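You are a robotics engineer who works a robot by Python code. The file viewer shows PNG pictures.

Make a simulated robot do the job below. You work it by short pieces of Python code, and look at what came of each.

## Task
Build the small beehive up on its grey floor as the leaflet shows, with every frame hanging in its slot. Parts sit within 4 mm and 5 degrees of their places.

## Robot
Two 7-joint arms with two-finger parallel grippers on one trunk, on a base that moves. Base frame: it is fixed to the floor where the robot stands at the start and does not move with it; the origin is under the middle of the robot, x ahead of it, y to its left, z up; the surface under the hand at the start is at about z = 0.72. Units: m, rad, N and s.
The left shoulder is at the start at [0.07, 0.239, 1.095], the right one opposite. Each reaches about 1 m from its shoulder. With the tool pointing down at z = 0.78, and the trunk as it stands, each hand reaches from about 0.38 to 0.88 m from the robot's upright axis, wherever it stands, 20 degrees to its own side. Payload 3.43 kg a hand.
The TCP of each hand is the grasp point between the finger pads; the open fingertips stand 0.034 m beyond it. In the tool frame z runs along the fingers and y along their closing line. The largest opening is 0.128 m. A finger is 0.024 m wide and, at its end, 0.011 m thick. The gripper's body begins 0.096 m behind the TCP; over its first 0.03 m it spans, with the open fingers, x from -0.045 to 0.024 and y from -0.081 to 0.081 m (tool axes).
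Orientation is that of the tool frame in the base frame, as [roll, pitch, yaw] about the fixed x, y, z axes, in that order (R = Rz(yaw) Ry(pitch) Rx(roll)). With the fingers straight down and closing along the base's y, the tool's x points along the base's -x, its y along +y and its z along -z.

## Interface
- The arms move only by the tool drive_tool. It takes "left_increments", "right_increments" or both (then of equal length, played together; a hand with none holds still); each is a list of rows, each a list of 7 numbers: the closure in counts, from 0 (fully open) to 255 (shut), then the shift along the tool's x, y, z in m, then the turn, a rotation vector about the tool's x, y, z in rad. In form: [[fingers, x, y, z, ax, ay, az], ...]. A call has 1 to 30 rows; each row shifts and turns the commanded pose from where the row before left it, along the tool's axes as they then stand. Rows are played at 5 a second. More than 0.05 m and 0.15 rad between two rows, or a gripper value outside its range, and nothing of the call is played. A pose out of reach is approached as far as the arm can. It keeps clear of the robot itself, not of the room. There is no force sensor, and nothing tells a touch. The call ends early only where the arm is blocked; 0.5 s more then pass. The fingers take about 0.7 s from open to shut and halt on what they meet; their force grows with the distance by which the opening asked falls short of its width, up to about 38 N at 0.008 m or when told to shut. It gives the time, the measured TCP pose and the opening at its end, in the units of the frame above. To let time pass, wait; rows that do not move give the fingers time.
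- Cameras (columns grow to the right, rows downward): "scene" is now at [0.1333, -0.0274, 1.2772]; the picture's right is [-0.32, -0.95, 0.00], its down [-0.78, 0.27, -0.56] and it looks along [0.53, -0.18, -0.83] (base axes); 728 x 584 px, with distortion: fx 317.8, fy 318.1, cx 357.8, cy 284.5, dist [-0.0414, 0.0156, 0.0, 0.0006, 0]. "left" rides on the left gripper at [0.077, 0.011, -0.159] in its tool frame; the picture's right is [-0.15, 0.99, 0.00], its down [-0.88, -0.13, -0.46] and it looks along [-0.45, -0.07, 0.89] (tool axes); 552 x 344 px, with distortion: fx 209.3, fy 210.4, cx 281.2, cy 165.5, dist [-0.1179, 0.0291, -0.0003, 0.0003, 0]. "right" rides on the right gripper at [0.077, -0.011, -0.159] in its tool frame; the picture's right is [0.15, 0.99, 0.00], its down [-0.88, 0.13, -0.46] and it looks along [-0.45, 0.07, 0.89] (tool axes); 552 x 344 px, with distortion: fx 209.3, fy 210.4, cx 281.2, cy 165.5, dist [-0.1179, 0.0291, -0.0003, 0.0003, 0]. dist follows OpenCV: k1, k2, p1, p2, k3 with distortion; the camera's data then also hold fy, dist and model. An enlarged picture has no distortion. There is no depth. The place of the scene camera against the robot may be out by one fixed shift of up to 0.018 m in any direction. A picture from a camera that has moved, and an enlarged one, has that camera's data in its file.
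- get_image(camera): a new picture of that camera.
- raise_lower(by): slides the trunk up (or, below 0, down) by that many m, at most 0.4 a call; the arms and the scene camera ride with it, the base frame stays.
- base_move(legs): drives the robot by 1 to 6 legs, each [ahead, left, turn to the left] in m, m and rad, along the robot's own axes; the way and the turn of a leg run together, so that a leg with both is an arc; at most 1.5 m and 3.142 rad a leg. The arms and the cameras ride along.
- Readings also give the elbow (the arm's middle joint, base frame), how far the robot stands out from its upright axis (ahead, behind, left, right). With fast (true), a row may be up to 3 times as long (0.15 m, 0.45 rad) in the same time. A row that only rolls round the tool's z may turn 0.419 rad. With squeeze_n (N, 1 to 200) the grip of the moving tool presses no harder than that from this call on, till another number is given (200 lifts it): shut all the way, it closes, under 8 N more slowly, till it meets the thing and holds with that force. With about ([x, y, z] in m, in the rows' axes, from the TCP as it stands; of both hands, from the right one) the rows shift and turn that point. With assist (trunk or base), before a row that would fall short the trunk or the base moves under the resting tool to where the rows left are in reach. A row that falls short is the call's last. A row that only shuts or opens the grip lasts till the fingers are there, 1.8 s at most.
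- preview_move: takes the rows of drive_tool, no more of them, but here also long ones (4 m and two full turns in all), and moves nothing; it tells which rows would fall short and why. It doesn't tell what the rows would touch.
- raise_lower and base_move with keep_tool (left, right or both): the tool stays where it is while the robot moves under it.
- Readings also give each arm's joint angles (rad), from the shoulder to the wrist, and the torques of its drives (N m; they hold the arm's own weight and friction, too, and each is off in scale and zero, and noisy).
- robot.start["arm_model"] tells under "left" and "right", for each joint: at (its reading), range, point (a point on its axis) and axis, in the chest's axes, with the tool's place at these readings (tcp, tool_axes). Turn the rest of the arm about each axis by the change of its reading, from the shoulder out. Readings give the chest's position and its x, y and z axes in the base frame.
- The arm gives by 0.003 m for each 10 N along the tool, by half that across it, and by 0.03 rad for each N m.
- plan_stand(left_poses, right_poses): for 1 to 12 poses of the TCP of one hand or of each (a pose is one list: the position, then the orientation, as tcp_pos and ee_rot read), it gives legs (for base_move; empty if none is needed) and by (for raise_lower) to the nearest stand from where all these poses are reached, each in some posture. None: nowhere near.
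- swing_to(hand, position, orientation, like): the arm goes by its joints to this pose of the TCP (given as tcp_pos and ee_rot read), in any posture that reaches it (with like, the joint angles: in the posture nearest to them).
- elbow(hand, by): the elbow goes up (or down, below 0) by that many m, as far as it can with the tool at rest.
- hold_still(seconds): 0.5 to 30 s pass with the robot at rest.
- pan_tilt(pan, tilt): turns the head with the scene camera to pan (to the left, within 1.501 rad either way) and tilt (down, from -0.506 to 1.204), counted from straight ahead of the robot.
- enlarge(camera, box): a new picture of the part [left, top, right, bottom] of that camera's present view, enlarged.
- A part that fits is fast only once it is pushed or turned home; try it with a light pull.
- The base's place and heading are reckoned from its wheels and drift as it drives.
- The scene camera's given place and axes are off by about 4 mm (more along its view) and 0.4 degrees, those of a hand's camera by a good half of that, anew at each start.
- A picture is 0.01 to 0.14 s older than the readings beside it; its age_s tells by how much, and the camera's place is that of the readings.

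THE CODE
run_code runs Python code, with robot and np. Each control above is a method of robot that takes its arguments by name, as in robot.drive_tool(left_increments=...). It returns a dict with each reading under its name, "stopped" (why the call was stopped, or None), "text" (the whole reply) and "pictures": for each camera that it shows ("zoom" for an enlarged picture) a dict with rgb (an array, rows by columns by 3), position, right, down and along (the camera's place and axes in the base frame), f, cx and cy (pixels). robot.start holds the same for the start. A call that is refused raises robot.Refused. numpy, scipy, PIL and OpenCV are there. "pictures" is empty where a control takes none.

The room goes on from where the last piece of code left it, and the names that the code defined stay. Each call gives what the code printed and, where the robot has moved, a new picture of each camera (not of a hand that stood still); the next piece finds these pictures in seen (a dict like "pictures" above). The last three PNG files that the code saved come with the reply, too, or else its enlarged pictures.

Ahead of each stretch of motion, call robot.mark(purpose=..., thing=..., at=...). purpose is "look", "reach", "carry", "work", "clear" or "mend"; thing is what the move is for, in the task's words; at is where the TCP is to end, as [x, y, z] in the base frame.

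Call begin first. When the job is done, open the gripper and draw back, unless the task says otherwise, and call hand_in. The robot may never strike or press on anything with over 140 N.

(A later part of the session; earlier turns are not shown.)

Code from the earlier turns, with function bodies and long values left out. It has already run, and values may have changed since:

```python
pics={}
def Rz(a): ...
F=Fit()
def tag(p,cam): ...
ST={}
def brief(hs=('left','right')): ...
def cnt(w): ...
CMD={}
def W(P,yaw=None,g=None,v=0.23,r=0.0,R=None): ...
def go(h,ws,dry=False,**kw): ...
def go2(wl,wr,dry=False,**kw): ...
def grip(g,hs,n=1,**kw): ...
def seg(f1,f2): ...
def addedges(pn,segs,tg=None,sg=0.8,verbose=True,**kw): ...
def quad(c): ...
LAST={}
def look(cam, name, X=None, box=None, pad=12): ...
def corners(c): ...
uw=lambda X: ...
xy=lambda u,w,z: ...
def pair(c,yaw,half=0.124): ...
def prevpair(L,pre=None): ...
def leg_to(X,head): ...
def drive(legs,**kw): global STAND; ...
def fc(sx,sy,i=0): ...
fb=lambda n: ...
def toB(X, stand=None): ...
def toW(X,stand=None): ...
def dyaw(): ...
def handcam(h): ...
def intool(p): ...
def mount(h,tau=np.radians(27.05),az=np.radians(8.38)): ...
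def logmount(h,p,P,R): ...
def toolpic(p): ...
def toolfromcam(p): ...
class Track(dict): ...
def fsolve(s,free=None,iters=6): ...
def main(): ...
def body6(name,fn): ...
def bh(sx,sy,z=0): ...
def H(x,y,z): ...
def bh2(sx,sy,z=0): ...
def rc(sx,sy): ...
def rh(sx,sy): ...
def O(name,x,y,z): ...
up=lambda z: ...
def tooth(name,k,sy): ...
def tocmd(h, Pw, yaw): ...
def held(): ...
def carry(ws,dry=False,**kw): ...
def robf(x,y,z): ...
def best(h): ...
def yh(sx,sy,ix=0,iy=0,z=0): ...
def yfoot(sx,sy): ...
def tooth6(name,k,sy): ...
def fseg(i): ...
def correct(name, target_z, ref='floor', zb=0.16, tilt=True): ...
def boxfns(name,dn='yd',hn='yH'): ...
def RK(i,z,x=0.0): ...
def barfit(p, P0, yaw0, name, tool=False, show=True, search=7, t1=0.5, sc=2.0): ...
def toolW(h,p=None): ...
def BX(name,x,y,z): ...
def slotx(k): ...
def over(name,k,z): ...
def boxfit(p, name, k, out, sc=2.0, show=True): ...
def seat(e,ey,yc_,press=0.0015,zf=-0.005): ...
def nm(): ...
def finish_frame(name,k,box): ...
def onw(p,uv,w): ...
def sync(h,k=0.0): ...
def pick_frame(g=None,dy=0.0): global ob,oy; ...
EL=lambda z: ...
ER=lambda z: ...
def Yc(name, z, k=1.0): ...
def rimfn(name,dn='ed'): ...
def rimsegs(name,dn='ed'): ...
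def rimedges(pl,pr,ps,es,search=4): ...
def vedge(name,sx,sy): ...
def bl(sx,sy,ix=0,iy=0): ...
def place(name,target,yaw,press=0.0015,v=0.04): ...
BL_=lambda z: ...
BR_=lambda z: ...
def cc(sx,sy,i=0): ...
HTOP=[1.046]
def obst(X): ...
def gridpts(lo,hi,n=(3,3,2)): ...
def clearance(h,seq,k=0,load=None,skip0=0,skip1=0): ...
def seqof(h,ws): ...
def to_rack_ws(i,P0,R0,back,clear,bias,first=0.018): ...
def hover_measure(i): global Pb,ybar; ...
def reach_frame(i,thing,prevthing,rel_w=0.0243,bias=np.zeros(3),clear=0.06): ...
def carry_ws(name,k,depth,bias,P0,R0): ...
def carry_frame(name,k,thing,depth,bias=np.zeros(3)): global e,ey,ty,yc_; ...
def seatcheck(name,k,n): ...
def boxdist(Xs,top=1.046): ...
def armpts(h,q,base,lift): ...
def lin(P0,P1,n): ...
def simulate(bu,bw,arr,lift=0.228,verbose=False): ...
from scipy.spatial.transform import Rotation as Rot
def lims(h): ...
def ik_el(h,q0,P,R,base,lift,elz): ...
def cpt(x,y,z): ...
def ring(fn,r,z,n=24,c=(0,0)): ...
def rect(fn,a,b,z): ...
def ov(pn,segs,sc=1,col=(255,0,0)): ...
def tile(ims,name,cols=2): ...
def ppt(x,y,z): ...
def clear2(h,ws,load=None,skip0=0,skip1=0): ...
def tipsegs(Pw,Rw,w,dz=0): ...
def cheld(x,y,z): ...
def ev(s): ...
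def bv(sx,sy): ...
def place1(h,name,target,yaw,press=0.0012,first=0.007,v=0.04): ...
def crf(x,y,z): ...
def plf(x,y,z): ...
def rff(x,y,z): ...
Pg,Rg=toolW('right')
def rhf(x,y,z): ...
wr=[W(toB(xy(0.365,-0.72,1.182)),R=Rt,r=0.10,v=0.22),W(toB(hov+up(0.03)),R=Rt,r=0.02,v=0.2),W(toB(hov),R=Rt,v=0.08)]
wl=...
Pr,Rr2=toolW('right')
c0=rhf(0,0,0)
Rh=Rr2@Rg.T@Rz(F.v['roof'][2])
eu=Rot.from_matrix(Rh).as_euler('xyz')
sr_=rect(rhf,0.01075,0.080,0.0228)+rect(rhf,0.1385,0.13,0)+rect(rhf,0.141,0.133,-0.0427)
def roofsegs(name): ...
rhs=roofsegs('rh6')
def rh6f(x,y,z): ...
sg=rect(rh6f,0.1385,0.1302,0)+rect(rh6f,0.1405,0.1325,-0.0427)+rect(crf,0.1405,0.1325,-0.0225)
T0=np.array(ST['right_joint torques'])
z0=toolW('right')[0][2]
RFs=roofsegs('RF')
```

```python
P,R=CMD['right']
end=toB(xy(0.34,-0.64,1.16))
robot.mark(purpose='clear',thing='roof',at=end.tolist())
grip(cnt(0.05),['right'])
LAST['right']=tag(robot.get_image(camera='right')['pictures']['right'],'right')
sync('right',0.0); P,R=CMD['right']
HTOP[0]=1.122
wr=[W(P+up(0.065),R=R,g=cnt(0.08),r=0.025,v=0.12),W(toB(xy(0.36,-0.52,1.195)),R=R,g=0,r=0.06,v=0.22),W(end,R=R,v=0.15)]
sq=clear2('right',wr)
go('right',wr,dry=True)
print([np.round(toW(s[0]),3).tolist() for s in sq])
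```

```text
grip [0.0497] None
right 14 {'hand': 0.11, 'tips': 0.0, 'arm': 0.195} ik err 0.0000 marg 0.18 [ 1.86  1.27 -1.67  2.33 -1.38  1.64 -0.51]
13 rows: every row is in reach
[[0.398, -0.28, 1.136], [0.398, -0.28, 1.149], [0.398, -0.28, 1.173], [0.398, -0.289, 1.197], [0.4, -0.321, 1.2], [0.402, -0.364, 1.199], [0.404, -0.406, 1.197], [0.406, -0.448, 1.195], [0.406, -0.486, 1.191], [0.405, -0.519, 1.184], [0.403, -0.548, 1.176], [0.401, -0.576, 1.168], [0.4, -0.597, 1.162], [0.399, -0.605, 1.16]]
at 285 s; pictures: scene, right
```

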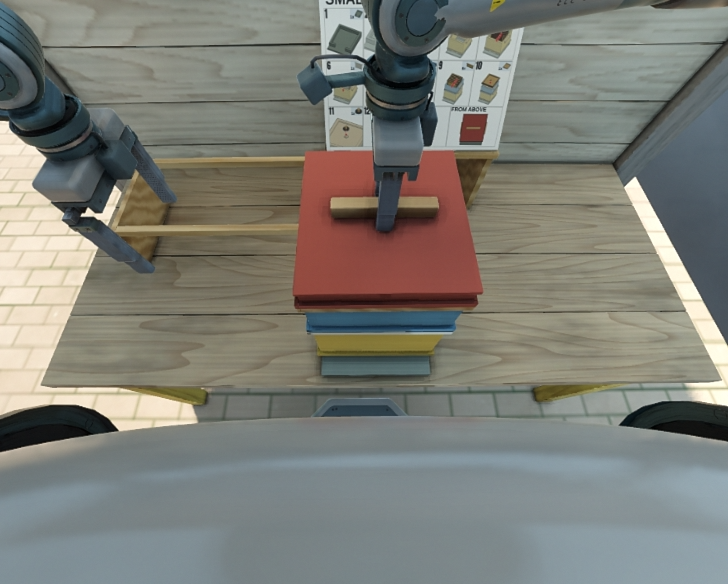

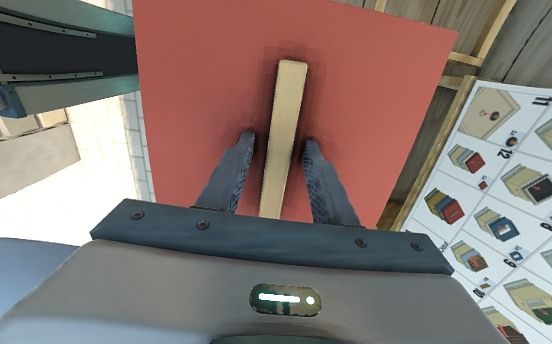

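```python
go('right',wr)
brief()
look('scene','s120'); look('scene','s120_c',box=[265,125,505,390]); look('scene','s120_f',box=[285,285,485,385]); look('right','r120')
F.add('RF2',list(F.v['RF'])); RF2s=roofsegs('RF2')
addedges('s120_c',RF2s,search=5); addedges('s120_f',[bv(-1,1),bv(-1,-1)],search=5)
F.solve(); F.show(['floor','Y3','E','B','CR','RF','RF2'])
look('scene','s120_k',box=[285,280,345,380]); look('scene','s120_j',box=[420,280,490,380])
tile([ov('s120_c',[tuple(np.array(s(F.v))) for s in RF2s]),pics['s120_f']['rgb'],pics['s120_k']['rgb'],pics['s120_j']['rgb']],'t.png')
```

```text
right 13 rows; err [-1.5743  1.4163 -1.4   ] mm [-0.0001  0.0016 -0.0068] w 0.1275 t 288.8
t 288.8 stopped None base [-0.0427, -0.2815, 0.083] chest [-0.0403, -0.2812, 1.3248]
  left [0.3623 0.0818 1.1   ] yaw -1.4936 tilt [-0.0005 -0.0067] w 0.1272 q [1.515, 1.183, -1.459, 2.334, 1.59, -1.627, -0.421] el [0.1682, 0.359, 1.3178]
  right [ 0.3975 -0.6059  1.1586] yaw -1.4966 tilt [-0.0001  0.0016] w 0.1275 q [1.754, 1.264, -1.545, 2.34, -1.393, 1.674, -0.483] el [0.2296, -0.899, 1.3509]
   edge s120_c 0 [-2.1 -1.3];   edge s120_c 1 [0.6 1.2];   edge s120_c 2 [ 0.5 -0.1];   edge s120_c 3 [-0.8 -0.9];
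   edge s120_f 0 [-0.6 -0.4];   edge s120_f 1 [1.1 0.8];
floor [ 0.3972 -0.2796  0.0944  0.769 ] +- [0.0004 0.0003 0.001  0.0006]
Y3 [ 0.3988 -0.2792  0.9294  0.0002 -0.0002  0.0917] +- [0.0006 0.0006 0.0006 0.0005 0.0005 0.002 ]
E [ 0.3982 -0.2794  0.946  -0.0006 -0.001   0.0917] +- [0.0005 0.0005 0.0006 0.0025 0.0023 0.0015]
B [ 0.3979 -0.2794  1.046  -0.0016 -0.0002  0.0947] +- [0.0005 0.0005 0.0007 0.0019 0.0018 0.0015]
CR [ 0.3975 -0.2793  1.0616  0.0036  0.0019  0.1022] +- [0.0005 0.0005 0.0006 0.002  0.0017 0.0013]
RF [ 0.398  -0.2792  1.0983 -0.0009  0.0021  0.1006] +- [0.0006 0.0005 0.0007 0.0032 0.0028 0.002 ]
RF2 [ 0.398  -0.2787  1.0984  0.0021 -0.004   0.1016] +- [0.0009 0.0006 0.0011 0.0059 0.0039 0.0029]
at 289 s; pictures: scene, right, t.png
```

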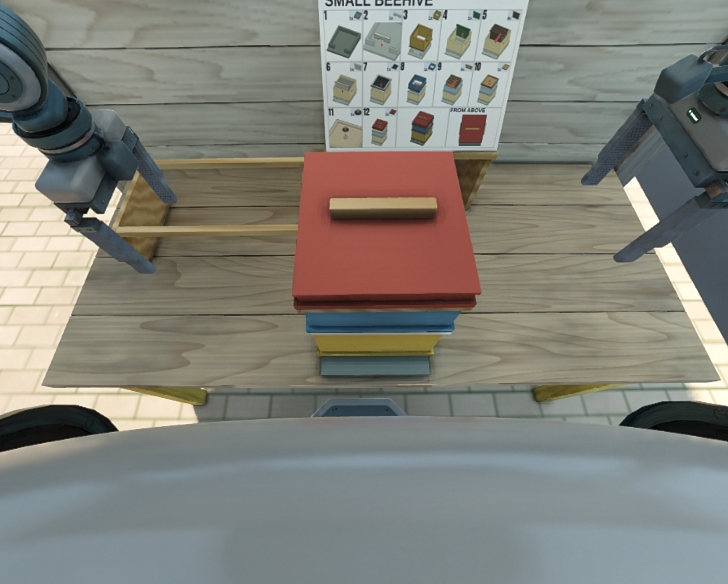

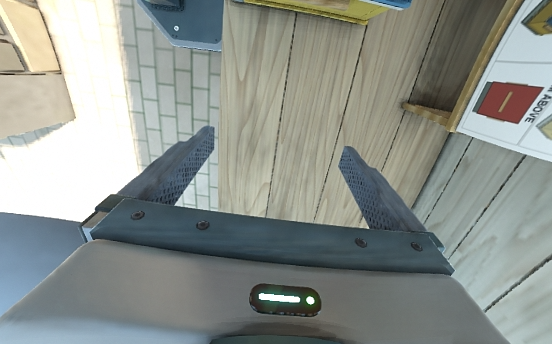

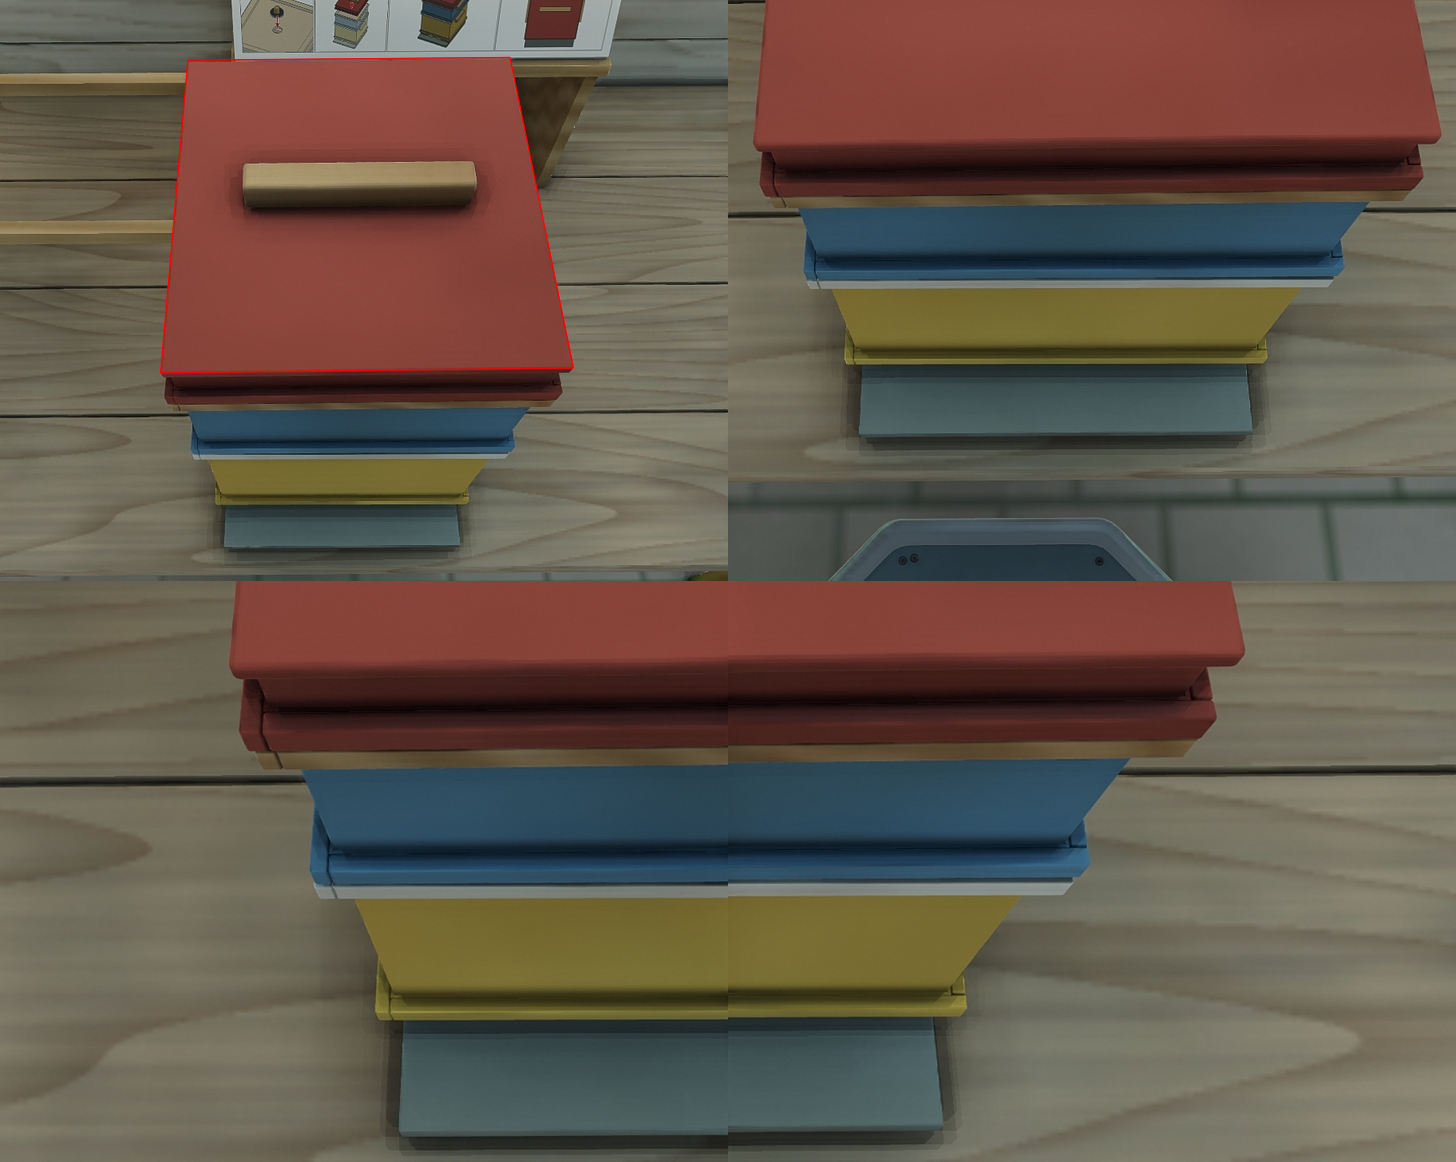

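Request:
hand_in()

```text
Handed in.
```

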